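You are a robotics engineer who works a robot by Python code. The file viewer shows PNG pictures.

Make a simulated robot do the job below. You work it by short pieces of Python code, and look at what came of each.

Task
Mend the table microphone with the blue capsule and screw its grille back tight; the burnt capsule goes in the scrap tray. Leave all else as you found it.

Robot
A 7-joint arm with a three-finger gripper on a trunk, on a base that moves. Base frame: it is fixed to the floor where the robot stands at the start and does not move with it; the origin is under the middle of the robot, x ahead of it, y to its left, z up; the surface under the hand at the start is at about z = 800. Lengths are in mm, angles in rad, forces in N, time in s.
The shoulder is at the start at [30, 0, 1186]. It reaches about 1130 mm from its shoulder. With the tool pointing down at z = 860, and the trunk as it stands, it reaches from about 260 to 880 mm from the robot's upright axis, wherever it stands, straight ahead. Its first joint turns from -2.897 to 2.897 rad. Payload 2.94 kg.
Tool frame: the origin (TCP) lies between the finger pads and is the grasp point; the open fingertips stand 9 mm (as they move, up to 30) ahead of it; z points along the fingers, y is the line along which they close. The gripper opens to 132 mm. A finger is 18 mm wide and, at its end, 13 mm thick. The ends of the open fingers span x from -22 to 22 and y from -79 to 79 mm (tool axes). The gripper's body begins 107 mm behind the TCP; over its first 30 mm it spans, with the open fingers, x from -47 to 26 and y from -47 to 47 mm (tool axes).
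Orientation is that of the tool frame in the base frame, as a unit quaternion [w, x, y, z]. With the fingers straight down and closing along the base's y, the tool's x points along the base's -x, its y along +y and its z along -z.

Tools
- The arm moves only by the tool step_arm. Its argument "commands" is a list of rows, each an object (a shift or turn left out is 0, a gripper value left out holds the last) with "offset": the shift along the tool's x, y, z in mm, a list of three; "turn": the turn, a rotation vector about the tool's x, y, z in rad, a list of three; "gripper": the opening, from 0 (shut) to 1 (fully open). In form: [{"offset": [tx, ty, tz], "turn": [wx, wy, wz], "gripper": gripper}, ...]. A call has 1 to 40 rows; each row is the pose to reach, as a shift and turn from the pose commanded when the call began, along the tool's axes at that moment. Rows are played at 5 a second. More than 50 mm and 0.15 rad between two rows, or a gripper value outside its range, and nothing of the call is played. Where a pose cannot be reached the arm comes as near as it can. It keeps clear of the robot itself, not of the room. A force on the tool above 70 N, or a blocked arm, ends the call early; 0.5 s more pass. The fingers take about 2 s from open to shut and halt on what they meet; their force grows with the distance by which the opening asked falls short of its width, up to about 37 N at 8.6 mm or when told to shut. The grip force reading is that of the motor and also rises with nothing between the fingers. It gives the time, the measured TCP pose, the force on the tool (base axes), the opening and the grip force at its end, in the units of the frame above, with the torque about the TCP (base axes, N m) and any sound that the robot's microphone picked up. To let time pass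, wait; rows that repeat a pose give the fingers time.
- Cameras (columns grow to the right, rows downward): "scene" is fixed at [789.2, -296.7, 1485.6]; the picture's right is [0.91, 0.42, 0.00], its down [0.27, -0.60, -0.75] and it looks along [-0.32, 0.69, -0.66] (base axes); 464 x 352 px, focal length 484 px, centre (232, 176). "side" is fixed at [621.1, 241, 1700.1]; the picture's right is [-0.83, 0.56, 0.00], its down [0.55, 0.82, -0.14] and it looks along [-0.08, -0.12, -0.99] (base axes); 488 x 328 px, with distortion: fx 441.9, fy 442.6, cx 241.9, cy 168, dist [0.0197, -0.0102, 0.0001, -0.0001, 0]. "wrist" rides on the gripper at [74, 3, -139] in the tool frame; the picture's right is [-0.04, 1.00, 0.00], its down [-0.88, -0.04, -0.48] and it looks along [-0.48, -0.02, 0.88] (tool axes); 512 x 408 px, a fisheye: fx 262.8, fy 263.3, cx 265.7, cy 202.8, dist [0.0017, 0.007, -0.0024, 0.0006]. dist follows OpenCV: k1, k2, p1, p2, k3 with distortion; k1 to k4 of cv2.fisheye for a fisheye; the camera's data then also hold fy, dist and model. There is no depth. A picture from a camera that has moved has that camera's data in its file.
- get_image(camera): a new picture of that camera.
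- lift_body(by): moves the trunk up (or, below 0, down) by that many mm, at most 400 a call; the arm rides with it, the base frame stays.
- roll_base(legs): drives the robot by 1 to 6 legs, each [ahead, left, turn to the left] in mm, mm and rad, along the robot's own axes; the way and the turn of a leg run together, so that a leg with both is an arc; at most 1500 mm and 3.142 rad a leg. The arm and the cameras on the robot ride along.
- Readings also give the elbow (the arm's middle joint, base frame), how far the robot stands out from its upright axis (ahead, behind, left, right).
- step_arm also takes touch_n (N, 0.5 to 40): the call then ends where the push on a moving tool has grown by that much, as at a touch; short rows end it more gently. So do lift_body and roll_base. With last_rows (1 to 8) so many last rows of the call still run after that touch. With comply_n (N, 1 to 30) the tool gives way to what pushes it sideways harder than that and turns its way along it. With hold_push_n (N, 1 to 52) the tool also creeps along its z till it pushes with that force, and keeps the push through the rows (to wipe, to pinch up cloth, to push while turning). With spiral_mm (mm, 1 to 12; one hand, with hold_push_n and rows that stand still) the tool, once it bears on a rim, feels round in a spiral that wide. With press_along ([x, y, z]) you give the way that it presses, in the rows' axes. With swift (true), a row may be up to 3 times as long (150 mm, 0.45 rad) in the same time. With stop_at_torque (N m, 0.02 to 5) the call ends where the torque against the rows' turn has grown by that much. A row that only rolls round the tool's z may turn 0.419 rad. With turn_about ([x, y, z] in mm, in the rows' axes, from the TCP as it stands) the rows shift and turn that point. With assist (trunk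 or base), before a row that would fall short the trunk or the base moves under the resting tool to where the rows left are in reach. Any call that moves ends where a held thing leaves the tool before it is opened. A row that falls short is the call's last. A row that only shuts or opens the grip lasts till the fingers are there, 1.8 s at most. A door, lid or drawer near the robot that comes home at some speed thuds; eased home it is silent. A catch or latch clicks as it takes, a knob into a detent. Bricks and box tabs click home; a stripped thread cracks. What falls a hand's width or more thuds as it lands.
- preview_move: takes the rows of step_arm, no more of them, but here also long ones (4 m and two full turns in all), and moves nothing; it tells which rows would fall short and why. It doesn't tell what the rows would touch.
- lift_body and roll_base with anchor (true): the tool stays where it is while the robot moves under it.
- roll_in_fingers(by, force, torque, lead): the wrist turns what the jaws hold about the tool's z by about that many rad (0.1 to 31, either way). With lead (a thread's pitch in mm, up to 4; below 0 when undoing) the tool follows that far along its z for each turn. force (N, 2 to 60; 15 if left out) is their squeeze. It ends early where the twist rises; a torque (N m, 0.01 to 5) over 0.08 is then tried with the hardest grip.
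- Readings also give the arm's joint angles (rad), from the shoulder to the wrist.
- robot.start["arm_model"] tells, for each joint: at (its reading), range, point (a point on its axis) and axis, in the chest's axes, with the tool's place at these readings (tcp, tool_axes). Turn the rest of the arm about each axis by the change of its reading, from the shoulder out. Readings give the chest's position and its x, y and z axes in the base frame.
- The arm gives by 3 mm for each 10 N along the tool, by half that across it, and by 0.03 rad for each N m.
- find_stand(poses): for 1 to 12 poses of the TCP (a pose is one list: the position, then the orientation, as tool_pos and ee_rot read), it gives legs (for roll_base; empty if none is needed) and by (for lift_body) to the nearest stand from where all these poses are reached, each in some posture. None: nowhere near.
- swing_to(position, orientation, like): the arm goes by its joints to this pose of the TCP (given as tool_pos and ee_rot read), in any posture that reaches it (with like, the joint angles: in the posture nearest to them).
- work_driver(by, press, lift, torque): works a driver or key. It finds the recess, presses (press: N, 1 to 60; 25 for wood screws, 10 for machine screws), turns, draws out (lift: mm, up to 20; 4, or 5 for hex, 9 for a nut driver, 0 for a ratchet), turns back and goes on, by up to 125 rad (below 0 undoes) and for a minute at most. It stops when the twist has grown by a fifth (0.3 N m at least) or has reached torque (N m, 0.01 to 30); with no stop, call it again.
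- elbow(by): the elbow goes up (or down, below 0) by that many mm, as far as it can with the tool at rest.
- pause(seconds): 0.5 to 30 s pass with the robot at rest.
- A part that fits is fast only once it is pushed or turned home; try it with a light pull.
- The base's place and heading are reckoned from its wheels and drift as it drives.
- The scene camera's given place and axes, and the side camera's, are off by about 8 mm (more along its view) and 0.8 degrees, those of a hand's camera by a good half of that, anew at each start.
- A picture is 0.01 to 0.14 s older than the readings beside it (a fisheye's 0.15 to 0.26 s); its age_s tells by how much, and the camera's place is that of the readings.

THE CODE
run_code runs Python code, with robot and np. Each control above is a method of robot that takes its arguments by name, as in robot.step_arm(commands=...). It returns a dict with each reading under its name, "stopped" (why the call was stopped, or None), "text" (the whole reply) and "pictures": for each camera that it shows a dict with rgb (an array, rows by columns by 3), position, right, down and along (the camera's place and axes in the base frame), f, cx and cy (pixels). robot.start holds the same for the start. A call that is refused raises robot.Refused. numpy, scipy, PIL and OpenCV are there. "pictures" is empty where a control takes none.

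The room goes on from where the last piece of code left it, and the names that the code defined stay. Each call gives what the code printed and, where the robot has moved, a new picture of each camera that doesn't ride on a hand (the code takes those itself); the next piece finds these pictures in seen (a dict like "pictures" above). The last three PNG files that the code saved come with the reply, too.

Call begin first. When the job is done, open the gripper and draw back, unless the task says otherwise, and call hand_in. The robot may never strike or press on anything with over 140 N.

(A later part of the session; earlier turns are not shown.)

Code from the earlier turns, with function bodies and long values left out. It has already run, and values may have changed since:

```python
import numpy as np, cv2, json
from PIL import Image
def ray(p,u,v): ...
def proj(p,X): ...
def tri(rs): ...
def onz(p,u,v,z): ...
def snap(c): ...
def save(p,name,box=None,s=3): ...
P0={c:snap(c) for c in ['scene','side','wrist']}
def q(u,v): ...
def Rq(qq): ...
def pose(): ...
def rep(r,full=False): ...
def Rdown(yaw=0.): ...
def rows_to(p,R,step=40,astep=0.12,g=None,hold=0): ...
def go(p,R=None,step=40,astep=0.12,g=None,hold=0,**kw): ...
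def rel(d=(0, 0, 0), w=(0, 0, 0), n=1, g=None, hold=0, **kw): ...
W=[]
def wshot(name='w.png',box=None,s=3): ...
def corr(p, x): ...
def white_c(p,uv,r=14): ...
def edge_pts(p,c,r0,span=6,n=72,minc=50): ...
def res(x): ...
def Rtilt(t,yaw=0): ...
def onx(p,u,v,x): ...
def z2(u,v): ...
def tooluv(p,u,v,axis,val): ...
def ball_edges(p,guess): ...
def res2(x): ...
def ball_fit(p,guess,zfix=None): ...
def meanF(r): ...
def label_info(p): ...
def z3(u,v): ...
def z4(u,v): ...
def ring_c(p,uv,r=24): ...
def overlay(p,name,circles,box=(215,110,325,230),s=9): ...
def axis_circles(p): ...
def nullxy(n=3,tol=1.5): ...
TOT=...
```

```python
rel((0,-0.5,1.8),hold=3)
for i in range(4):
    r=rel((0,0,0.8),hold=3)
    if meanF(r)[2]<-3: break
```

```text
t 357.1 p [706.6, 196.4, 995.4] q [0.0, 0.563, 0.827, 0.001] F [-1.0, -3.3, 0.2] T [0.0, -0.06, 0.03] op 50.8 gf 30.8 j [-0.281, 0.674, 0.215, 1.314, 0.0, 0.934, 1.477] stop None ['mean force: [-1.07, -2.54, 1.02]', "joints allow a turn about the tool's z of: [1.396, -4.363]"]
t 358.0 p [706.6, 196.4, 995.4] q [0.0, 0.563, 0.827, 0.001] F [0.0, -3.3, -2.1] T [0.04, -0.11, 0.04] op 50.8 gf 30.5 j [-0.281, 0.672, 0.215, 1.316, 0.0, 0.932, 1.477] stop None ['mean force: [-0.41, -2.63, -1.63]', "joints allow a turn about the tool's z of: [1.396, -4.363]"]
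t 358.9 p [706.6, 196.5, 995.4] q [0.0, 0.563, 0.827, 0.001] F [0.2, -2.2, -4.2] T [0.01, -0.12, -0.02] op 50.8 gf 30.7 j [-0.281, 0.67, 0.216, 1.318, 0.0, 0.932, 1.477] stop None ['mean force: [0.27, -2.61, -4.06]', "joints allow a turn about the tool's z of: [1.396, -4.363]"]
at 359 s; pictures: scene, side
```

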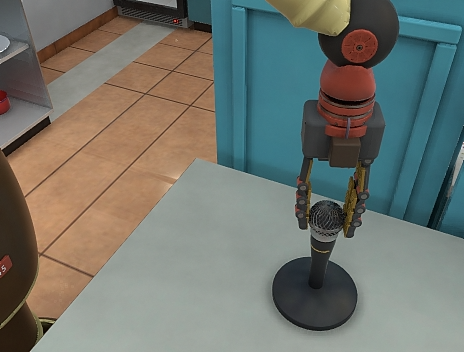

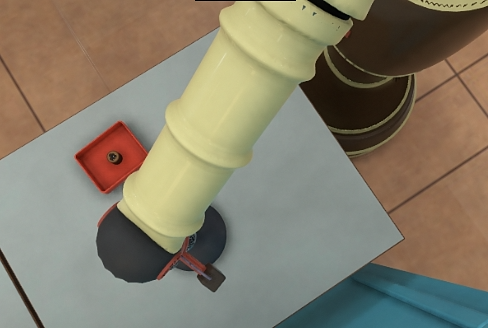

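```python
import io, contextlib
def quiet(f,*a,**k):
    with contextlib.redirect_stdout(io.StringIO()): r=f(*a,**k)
    return r
def brief(r): print(r['tool_pos'],'F',np.round(meanF(r),1),'T',r['ft_torque'],'j7',r['joint angles'][6],'op',r['opening'],r['stopped'],[l for l in r['text'].split('\n') if 'heard' in l])
def regrip(back):
    quiet(rel,g=64/132,hold=2)
    n=int(np.ceil(back/0.3))
    # roll back in two calls so that each turn stays under pi
    for k in range(2): quiet(rel,w=(0,0,-back/2),n=n//2+1,hold=1)
    quiet(rel,g=53/132,hold=2)
    r=quiet(rel,g=44/132,hold=4); brief(r)
    F=meanF(r)
    if np.hypot(F[0],F[1])>2.5: brief(quiet(rel,(F[0]*0.15,F[1]*0.15,0),hold=3))
quiet(rel,(0,-0.3,-1.6),hold=2)
done=False
for s in range(3):
    regrip(3.6)
    for i in range(3):
        r=quiet(rel,w=(0,0,1.2),n=10,hold=2,hold_push_n=3,stop_at_torque=0.12); brief(r)
        if r['stopped']: done=True; break
        TOT+=1.2
    if done: break
print(TOT,label_info(snap('scene')))
save(snap('scene'),'s.png',(280,150,380,280),8)
```

```text
[707.2, 197.7, 995.0] F [0.5 1.4 0. ] T [0.05, -0.06, 0.06] j7 -2.128 op 51.3 None []
[709.3, 194.9, 994.5] F [-1.7  1.2  3.2] T [0.01, 0.06, 0.06] j7 -0.927 op 51.3 None []
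[706.4, 196.2, 994.3] F [-2.2 -1.9  3.3] T [0.01, -0.05, 0.02] j7 0.269 op 51.3 None []
[706.1, 196.7, 994.0] F [-3.   1.   2.8] T [0.04, -0.06, 0.05] j7 1.47 op 51.3 None []
[708.8, 196.0, 992.8] F [1.1 0.1 0.1] T [-0.11, 0.16, 0.01] j7 -2.122 op 51.1 None []
[707.7, 195.6, 992.9] F [-0.1 -2.1  3. ] T [0.05, 0.14, 0.05] j7 -0.925 op 51.1 None []
[707.1, 196.5, 993.2] F [-4.  -0.8  2.4] T [0.03, 0.03, 0.04] j7 0.269 op 51.1 None []
[706.7, 197.0, 992.7] F [-2.8  2.5  3.3] T [-0.01, -0.06, 0.03] j7 1.473 op 51.1 None []
[708.2, 195.8, 990.6] F [-0.8  0.8  0.2] T [-0.08, 0.12, 0.03] j7 -2.126 op 51.6 None []
[708.3, 195.6, 990.3] F [-2.7  1.7  2. ] T [0.08, 0.11, 0.06] j7 -0.929 op 51.6 None []
[706.9, 195.3, 990.1] F [-2.7 -0.6  2.9] T [0.04, -0.01, 0.04] j7 0.269 op 51.6 None []
[706.9, 195.4, 989.8] F [-4.5  0.2  2.6] T [-0.03, -0.01, 0.0] j7 1.471 op 51.6 None []
14.399999999999997 (320.19, [0, 0, 0, 0, 0, 0, 0, 2, 3, 3, 3, 4, 4, 3, 3, 3, 3, 3, 4, 4, 5, 4, 3, 2, 0, 0, 0, 0, 0, 0, 0, 0, 0, 0, 0, 0, 0])
at 409 s; pictures: scene, side, s.png
```

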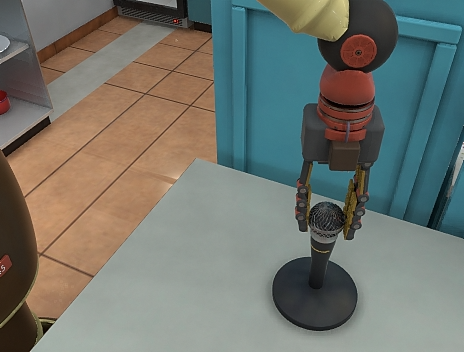

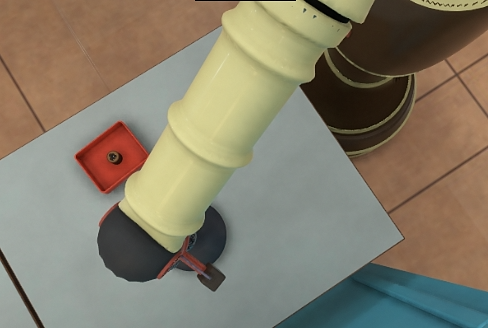

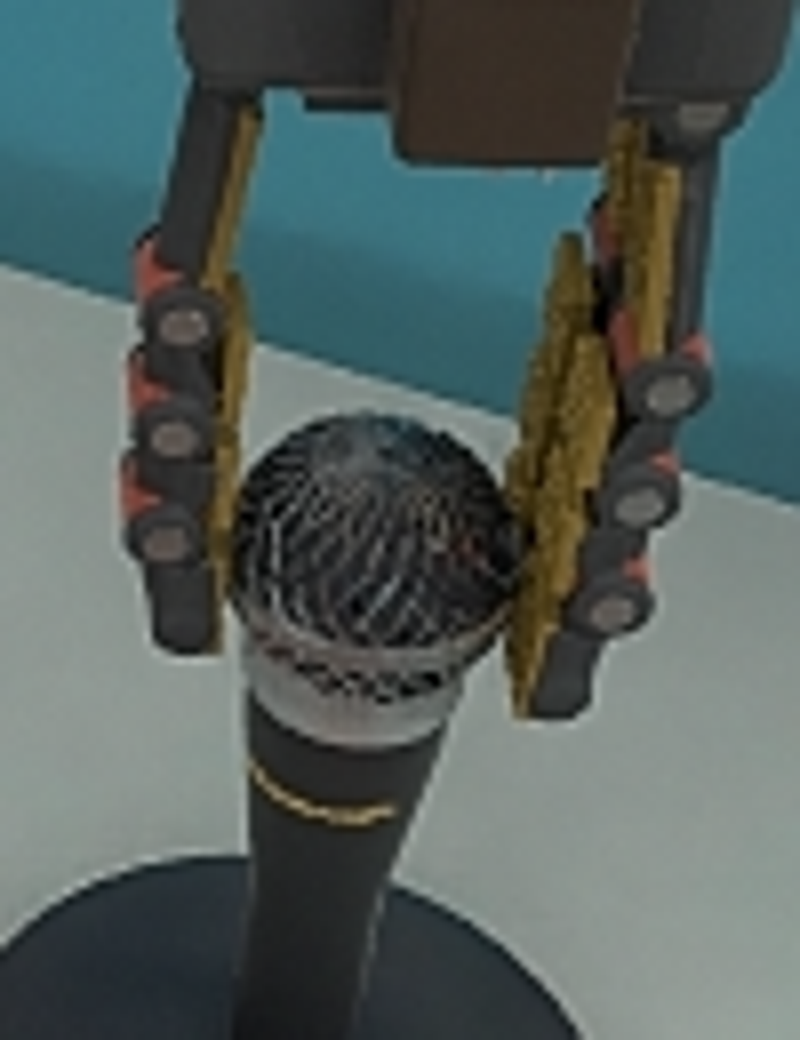

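```python
def regrip(back):
    quiet(rel,(0,0,1.2),hold=1)
    quiet(rel,g=64/132,hold=2)
    n=int(np.ceil(back/0.3))
    for k in range(2): quiet(rel,w=(0,0,-back/2),n=n//2+1,hold=1)
    quiet(rel,g=53/132,hold=2)
    r=quiet(rel,g=43/132,hold=4); brief(r)
    F=meanF(r)
    if np.hypot(F[0],F[1])>2.5: brief(quiet(rel,(F[0]*0.15,F[1]*0.15,0),hold=3))
done=False
for s in range(3):
    regrip(3.6)
    for i in range(6):
        r=quiet(rel,w=(0,0,0.6),n=8,hold=2,hold_push_n=3,stop_at_torque=0.12); brief(r)
        if r['stopped'] or r['ft_torque'][2]>0.13: done=True; break
        TOT+=0.6
    if done: break
print(TOT,label_info(snap('scene')))
save(snap('scene'),'s.png',(280,150,380,280),8)
```

```text
[707.2, 195.3, 990.3] F [-0.7 -1.4  0. ] T [-0.13, 0.11, -0.02] j7 -2.124 op 50.9 None []
[706.9, 195.1, 990.1] F [-2.5 -3.1  3.5] T [0.05, -0.04, 0.02] j7 -1.529 op 50.9 None []
[706.8, 195.0, 988.9] F [-2.6 -3.   3. ] T [-0.03, 0.2, 0.07] j7 -0.927 op 50.9 None []
[706.6, 195.2, 988.8] F [-6.  -0.8  3.1] T [-0.03, 0.0, 0.03] j7 -0.332 op 50.9 None []
[706.7, 195.7, 989.1] F [-4.  -0.9  2.4] T [0.0, -0.02, 0.05] j7 0.271 op 50.9 None []
[706.8, 196.0, 988.9] F [-3.8 -0.7  3. ] T [0.06, -0.05, -0.01] j7 0.873 op 50.9 None []
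[707.1, 196.2, 988.8] F [-3.8 -0.7  3.1] T [0.02, -0.06, 0.02] j7 1.473 op 50.9 None []
[707.2, 196.0, 990.8] F [-1.6 -0.1  0. ] T [0.05, 0.0, -0.01] j7 -2.126 op 50.4 None []
[707.1, 196.0, 990.7] F [0.3 0.  0.6] T [0.04, -0.03, -0.18] j7 -1.613 op 50.4 stopped in row 8: the torque grew by the amount asked; the commanded pose is now the measured one []
18.0 (320.41, [0, 0, 0, 0, 0, 0, 0, 2, 3, 3, 3, 3, 4, 3, 3, 3, 3, 3, 4, 5, 5, 5, 4, 2, 0, 0, 0, 0, 0, 0, 0, 0, 0, 0, 0, 0, 0])
at 442 s; pictures: scene, side, s.png
```

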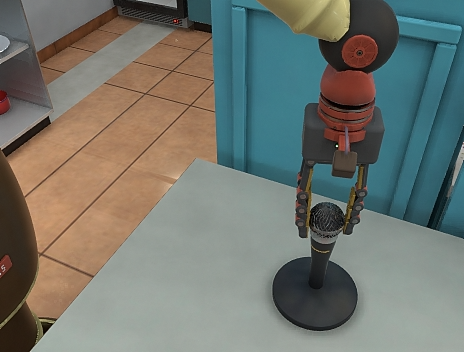

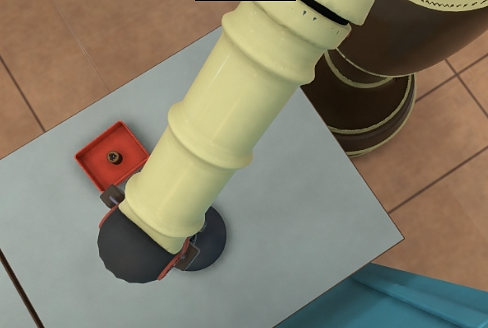

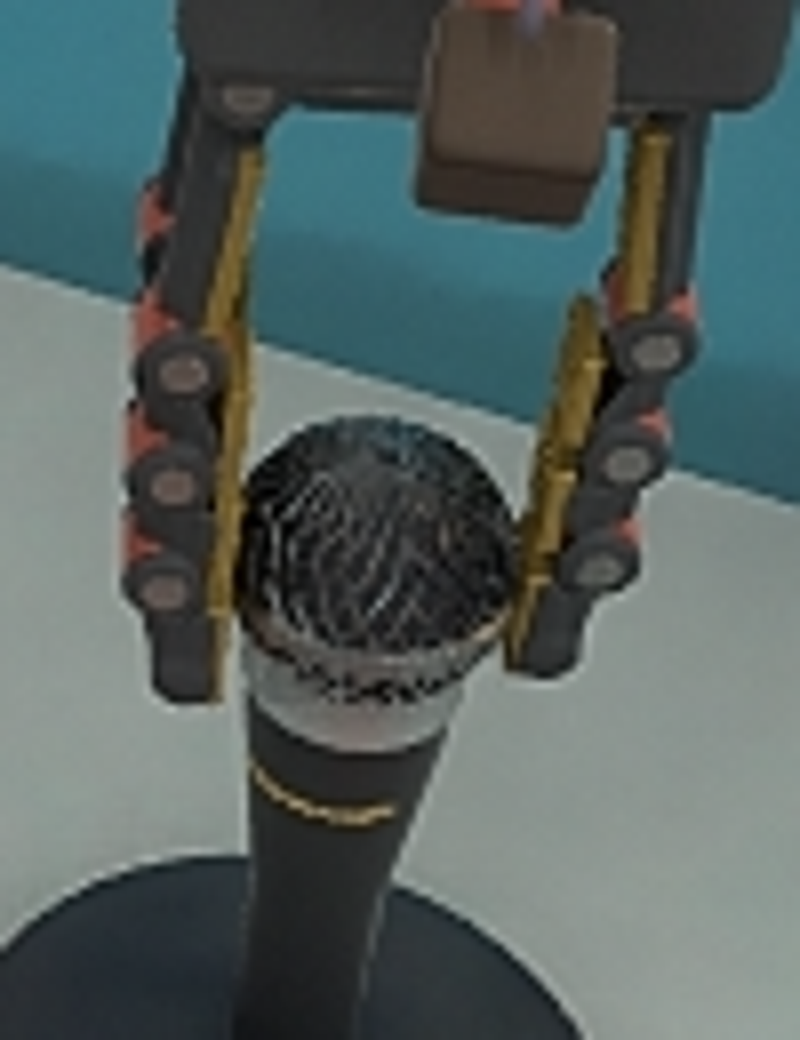

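```python
for i in range(14):
    r=quiet(rel,w=(0,0,0.035),n=2,hold=3,stop_at_torque=0.6); brief(r)
    if r['ft_torque'][2]>0.36 or r['stopped']: break
print(label_info(snap('scene')))
save(snap('scene'),'s.png',(280,150,380,280),8)
```

```text
[707.2, 196.0, 990.7] F [-2.4  1.   0.4] T [0.04, -0.01, 0.12] j7 -1.59 op 50.4 None []
[707.2, 196.0, 990.7] F [-2.1 -1.7 -0.2] T [0.02, -0.05, 0.19] j7 -1.553 op 50.4 None []
[707.2, 196.0, 990.7] F [-2.2 -2.  -0. ] T [0.03, -0.04, 0.21] j7 -1.517 op 50.4 None []
[707.2, 196.0, 990.7] F [-3.   0.   0.1] T [0.05, -0.07, 0.24] j7 -1.489 op 50.4 None []
[707.2, 196.0, 990.6] F [-0.3  2.2 -0.2] T [0.04, 0.0, 0.27] j7 -1.454 op 50.4 None []
[707.2, 196.0, 990.6] F [-1.9  2.  -0. ] T [0.04, -0.04, 0.3] j7 -1.422 op 50.4 None []
[707.2, 195.9, 990.6] F [-0.4  2.8  0. ] T [0.04, 0.04, 0.29] j7 -1.384 op 50.4 None []
[707.2, 196.0, 990.6] F [-0.8 -0.3 -0.1] T [0.01, 0.0, 0.29] j7 -1.351 op 50.4 None []
[707.2, 196.0, 990.6] F [-3.1 -0.2  0.3] T [0.05, -0.04, 0.32] j7 -1.311 op 50.4 None []
[707.2, 195.9, 990.6] F [-3.2  0.2  0.3] T [0.02, -0.04, 0.3] j7 -1.279 op 50.4 None []
[707.2, 196.1, 990.6] F [-2.2 -1.7  0.3] T [0.02, -0.01, 0.6] j7 -1.258 op 50.4 None []
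(320.44, [0, 0, 0, 0, 0, 0, 0, 2, 3, 3, 3, 3, 4, 4, 3, 3, 3, 3, 4, 5, 5, 4, 3, 2, 0, 0, 0, 0, 0, 0, 0, 0, 0, 0, 0, 0, 0])
at 455 s; pictures: scene, side, s.png
```

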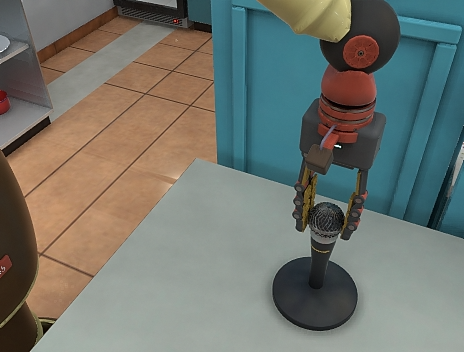

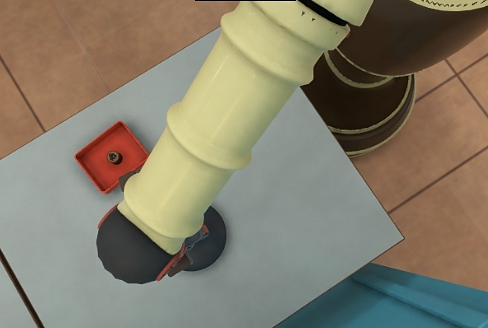

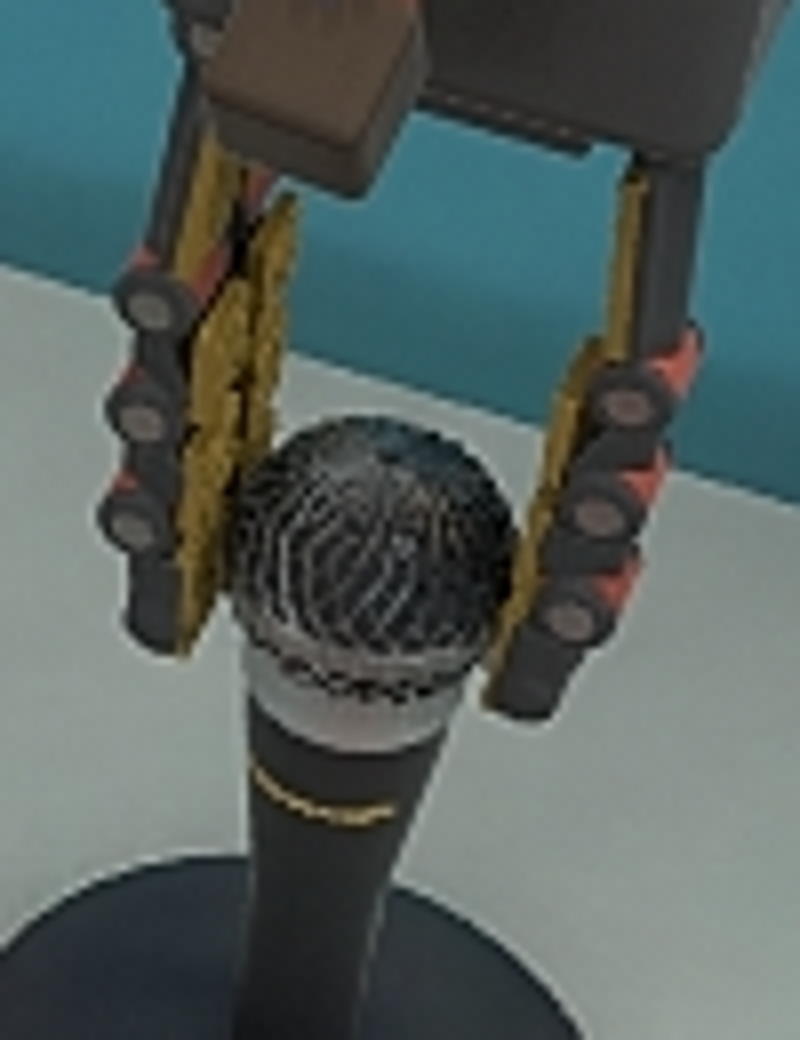

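```python
rel(g=55/132,hold=3)
rel(g=80/132,hold=1)
rel((0,0,65),n=5)
go([610,197,1060],Rdown(0),g=1.0,astep=0.13)
go([630,197,1010],Rtilt(0.9))
go([655,197,965],Rtilt(0.9))
p=wshot('w.png')
box=(200,130,340,280)
a=np.hstack([W[5]['rgb'][box[1]:box[3],box[0]:box[2]],p['rgb'][box[1]:box[3],box[0]:box[2]]]); Image.fromarray(a).resize((a.shape[1]*5,a.shape[0]*5),Image.BICUBIC).save('w2.png')
sc=snap('scene'); a=np.hstack([P0['scene']['rgb'][190:340,260:370],sc['rgb'][190:340,260:370]]); Image.fromarray(a).resize((a.shape[1]*6,a.shape[0]*6),Image.BICUBIC).save('s.png')
```

```text
t 456.5 p [708.3, 197.2, 989.3] q [0.0, -0.685, 0.729, 0.001] F [1.2, 0.0, 0.2] T [-0.01, -0.01, 0.01] op 54.8 gf 0.0 j [-0.281, 0.604, 0.384, 1.201, 0.002, 0.946, -1.232] stop None ['mean force: [-0.66, -0.68, 0.0]', "joints allow a turn about the tool's z of: [4.189, -1.745]"]
t 457.7 p [707.3, 197.2, 990.6] q [0.0, -0.685, 0.729, 0.0] F [0.3, 0.8, -0.6] T [0.01, 0.0, 0.01] op 79.7 gf 0.0 j [-0.281, 0.604, 0.384, 1.201, 0.002, 0.948, -1.23] stop None ['mean force: [0.01, 0.01, -0.1]', "joints allow a turn about the tool's z of: [4.189, -1.745]"]
t 459.2 p [707.9, 196.5, 1054.5] q [0.0, -0.685, 0.729, 0.0] F [-0.5, 0.3, 0.4] T [-0.04, 0.03, -0.01] op 79.7 gf 0.1 j [-0.281, 0.552, 0.339, 1.192, 0.002, 1.052, -1.232] stop None ["joints allow a turn about the tool's z of: [4.189, -1.745]"]
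t 462.0 p [610.0, 195.3, 1061.8] q [-0.001, -0.003, 1.0, -0.001] F [0.1, 0.3, 0.1] T [-0.02, 0.0, -0.01] op 132.1 gf 0.1 j [-0.325, 0.305, 0.436, 1.464, -0.002, 0.932, 0.321] stop None ["joints allow a turn about the tool's z of: [2.618, -3.316]"]
t 464.1 p [629.1, 198.6, 1009.8] q [0.433, 0.0, 0.902, 0.0] F [0.8, 0.4, 0.3] T [-0.01, -0.01, -0.02] op 132.1 gf 0.1 j [-0.469, -0.468, 1.506, 1.321, -1.73, 0.365, 2.047] stop None ["joints allow a turn about the tool's z of: [0.873, -5.76]"]
t 465.0 p [656.2, 196.0, 966.0] q [0.436, 0.001, 0.9, 0.0] F [-0.3, -0.3, 0.4] T [-0.01, -0.01, 0.02] op 132.1 gf 0.0 j [-0.438, -0.314, 1.546, 1.204, -1.983, 0.372, 2.295] stop None ["joints allow a turn about the tool's z of: [0.873, -5.76]"]
t 465.5 p [657.2, 196.3, 965.5] q [0.436, 0.0, 0.9, 0.001] F [-0.5, -0.9, -0.1] T [0.03, -0.02, -0.01] op 132.1 gf 0.1 j [-0.438, -0.311, 1.546, 1.201, -1.984, 0.37, 2.295] stop None ['mean force: [-0.12, -0.28, -0.1]']
shot 45 [502.4 200.5 992.4]
at 465 s; pictures: scene, side, w.png, w2.png, s.png
```

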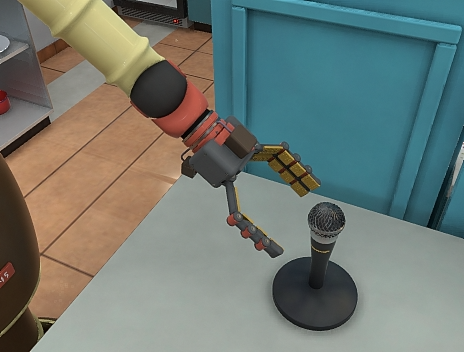

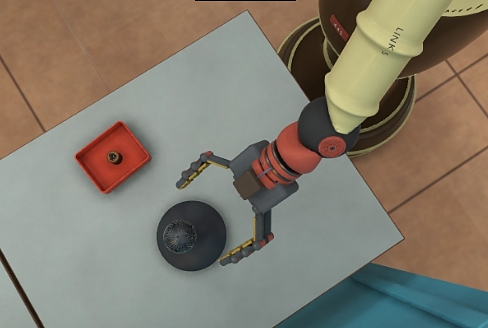

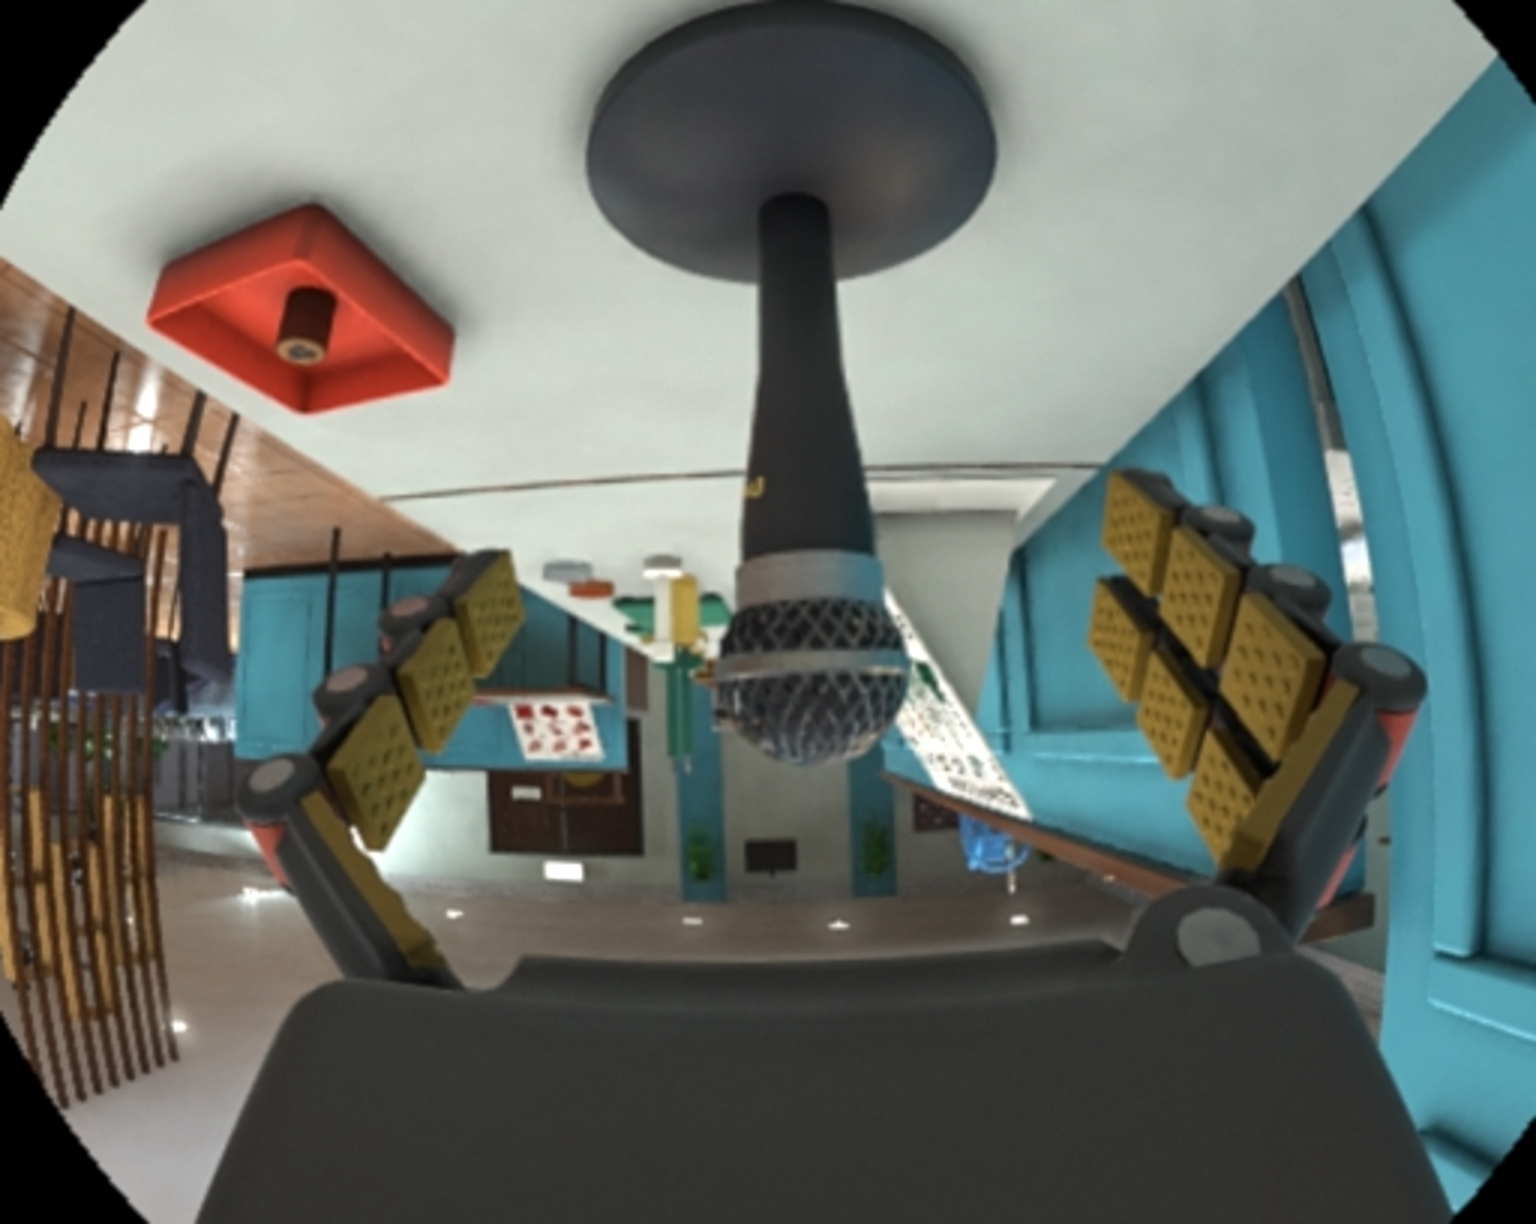

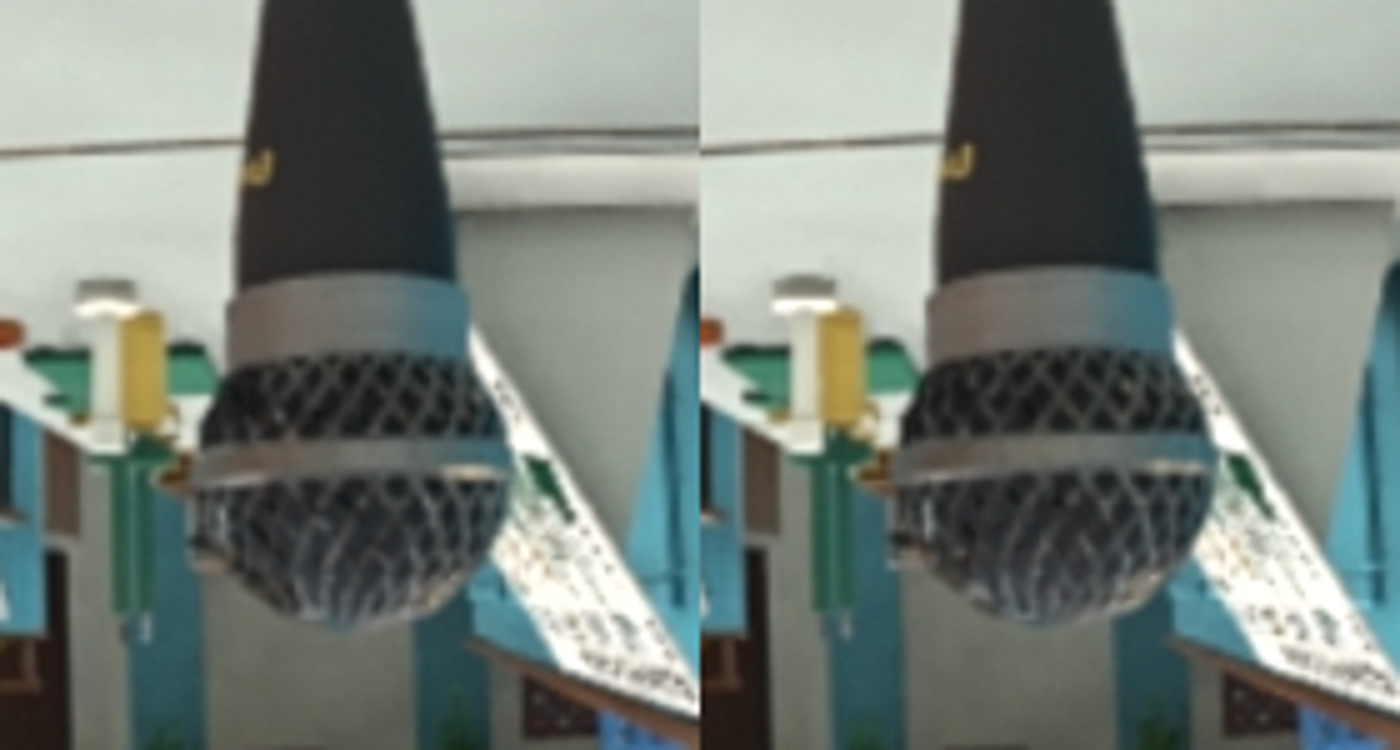

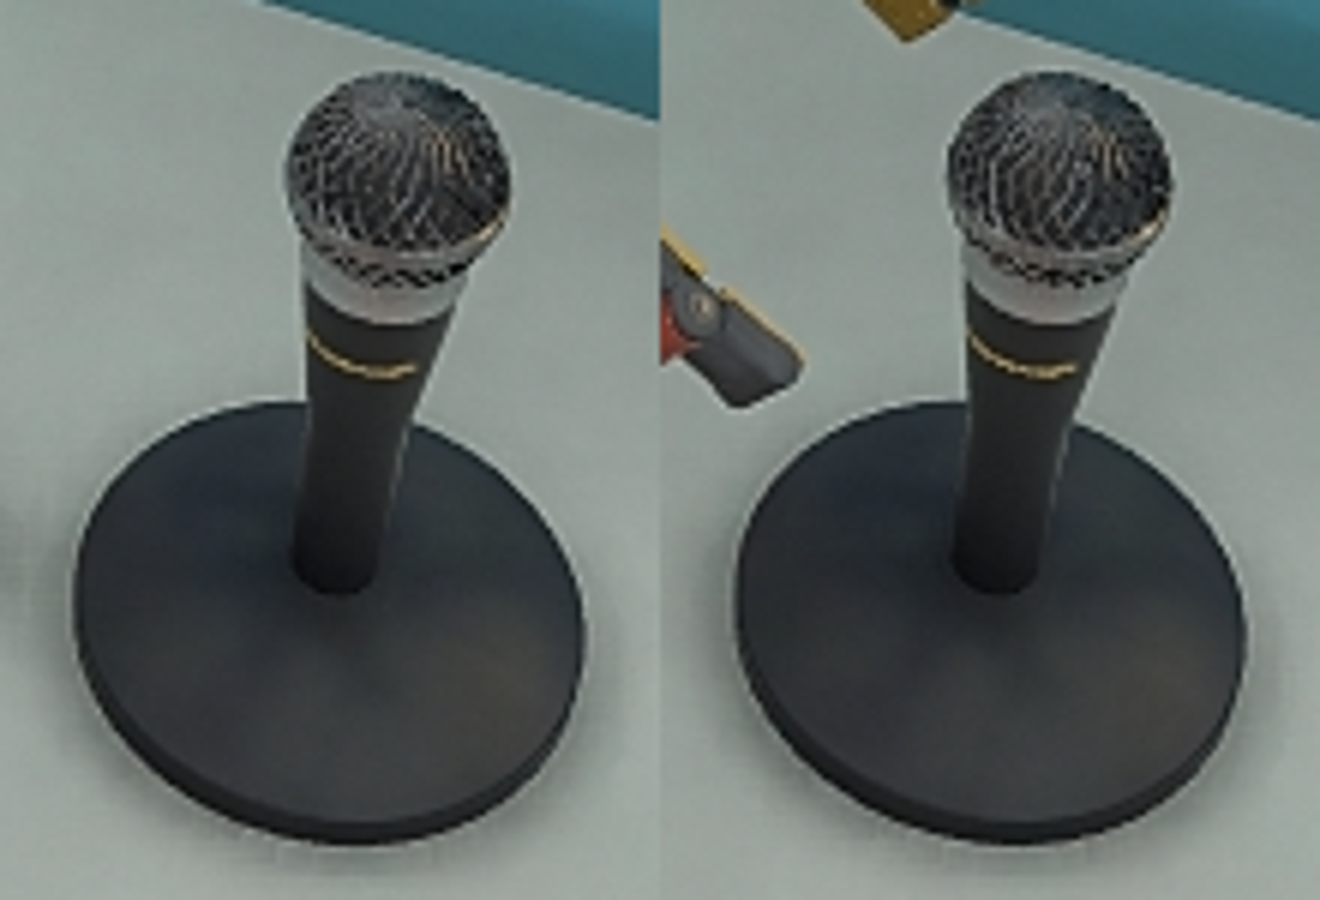

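```python
go([600,190,1030],Rtilt(0.9))
go([480,60,1150],Rdown(0),g=1.0)
rep(robot.pause(seconds=2))
p=wshot('w.png',s=2)
```

```text
t 466.5 p [598.3, 190.2, 1028.8] q [0.437, -0.001, 0.9, 0.002] F [0.2, -0.5, 0.2] T [0.01, 0.01, -0.05] op 132.1 gf 0.1 j [-0.485, -0.504, 1.445, 1.478, -1.881, 0.391, 2.22] stop None ["joints allow a turn about the tool's z of: [1.047, -5.76]"]
t 468.6 p [478.2, 62.4, 1150.6] q [0.001, 0.0, 1.0, 0.001] F [-0.2, -0.9, 0.6] T [-0.01, -0.01, 0.01] op 132.1 gf 0.2 j [-0.134, -0.093, 0.403, 1.883, 0.003, 0.941, 0.134] stop None ["joints allow a turn about the tool's z of: [2.793, -3.142]"]
t 470.6 p [478.1, 62.4, 1150.8] q [0.001, 0.001, 1.0, -0.001] F [0.4, 0.5, -0.8] T [0.05, 0.01, -0.01] op 132.1 gf 0.0 j [-0.136, -0.091, 0.403, 1.88, 0.0, 0.944, 0.138] stop None ['mean force: [-0.11, -0.13, -0.03]']
t 471.1 p [478.1, 62.4, 1150.8] q [0.001, 0.001, 1.0, -0.001] F [0.1, -0.1, -0.3] T [0.03, 0.01, -0.01] op 132.1 gf 0.0 j [-0.136, -0.091, 0.403, 1.88, 0.0, 0.944, 0.138] stop None ['mean force: [0.11, 0.08, -0.31]']
shot 46 [ 404.5   66.6 1288.4]
at 471 s; pictures: scene, side, w.png
```

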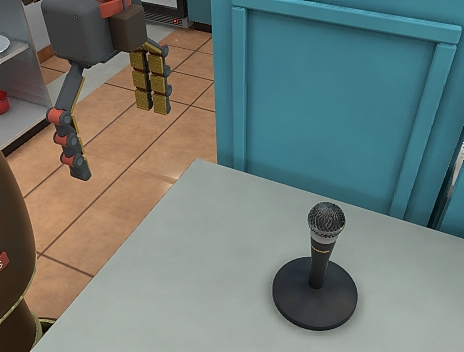

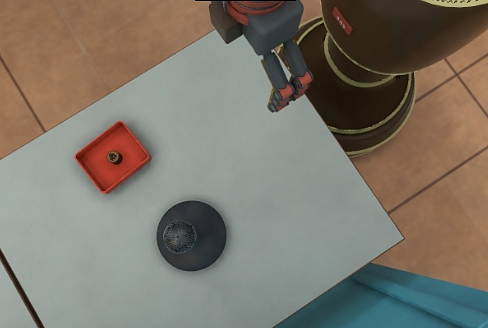

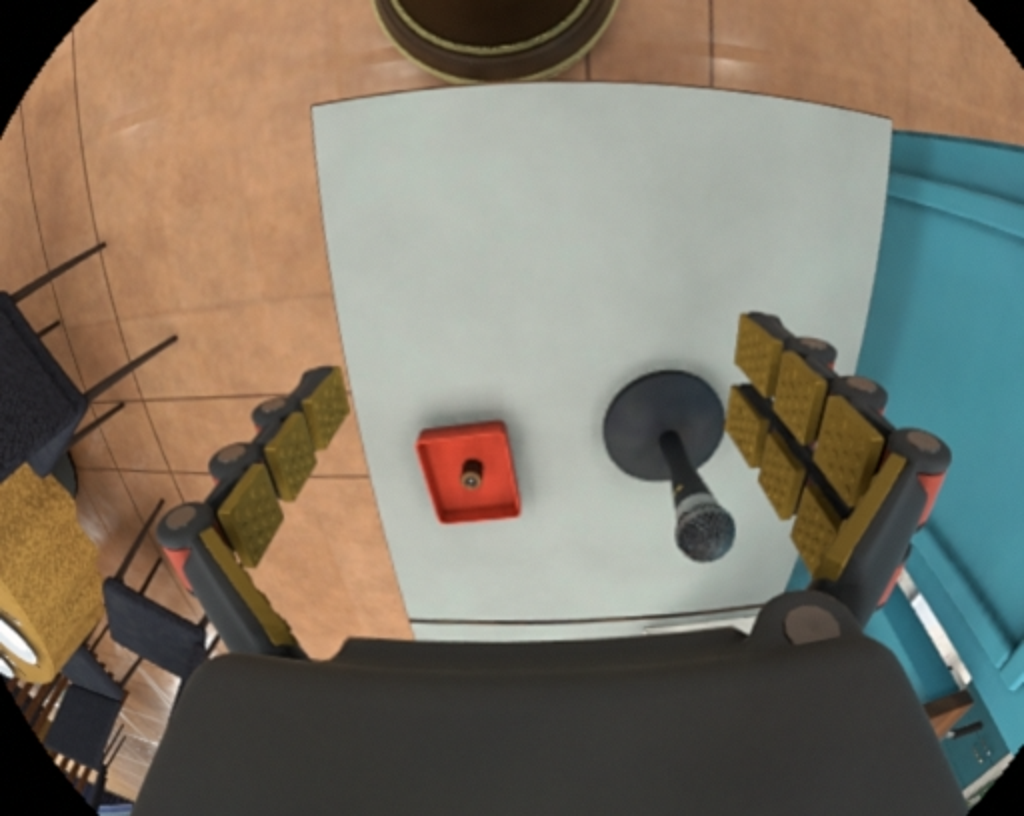

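Request:
hand_in()

```text
Handed in.
```

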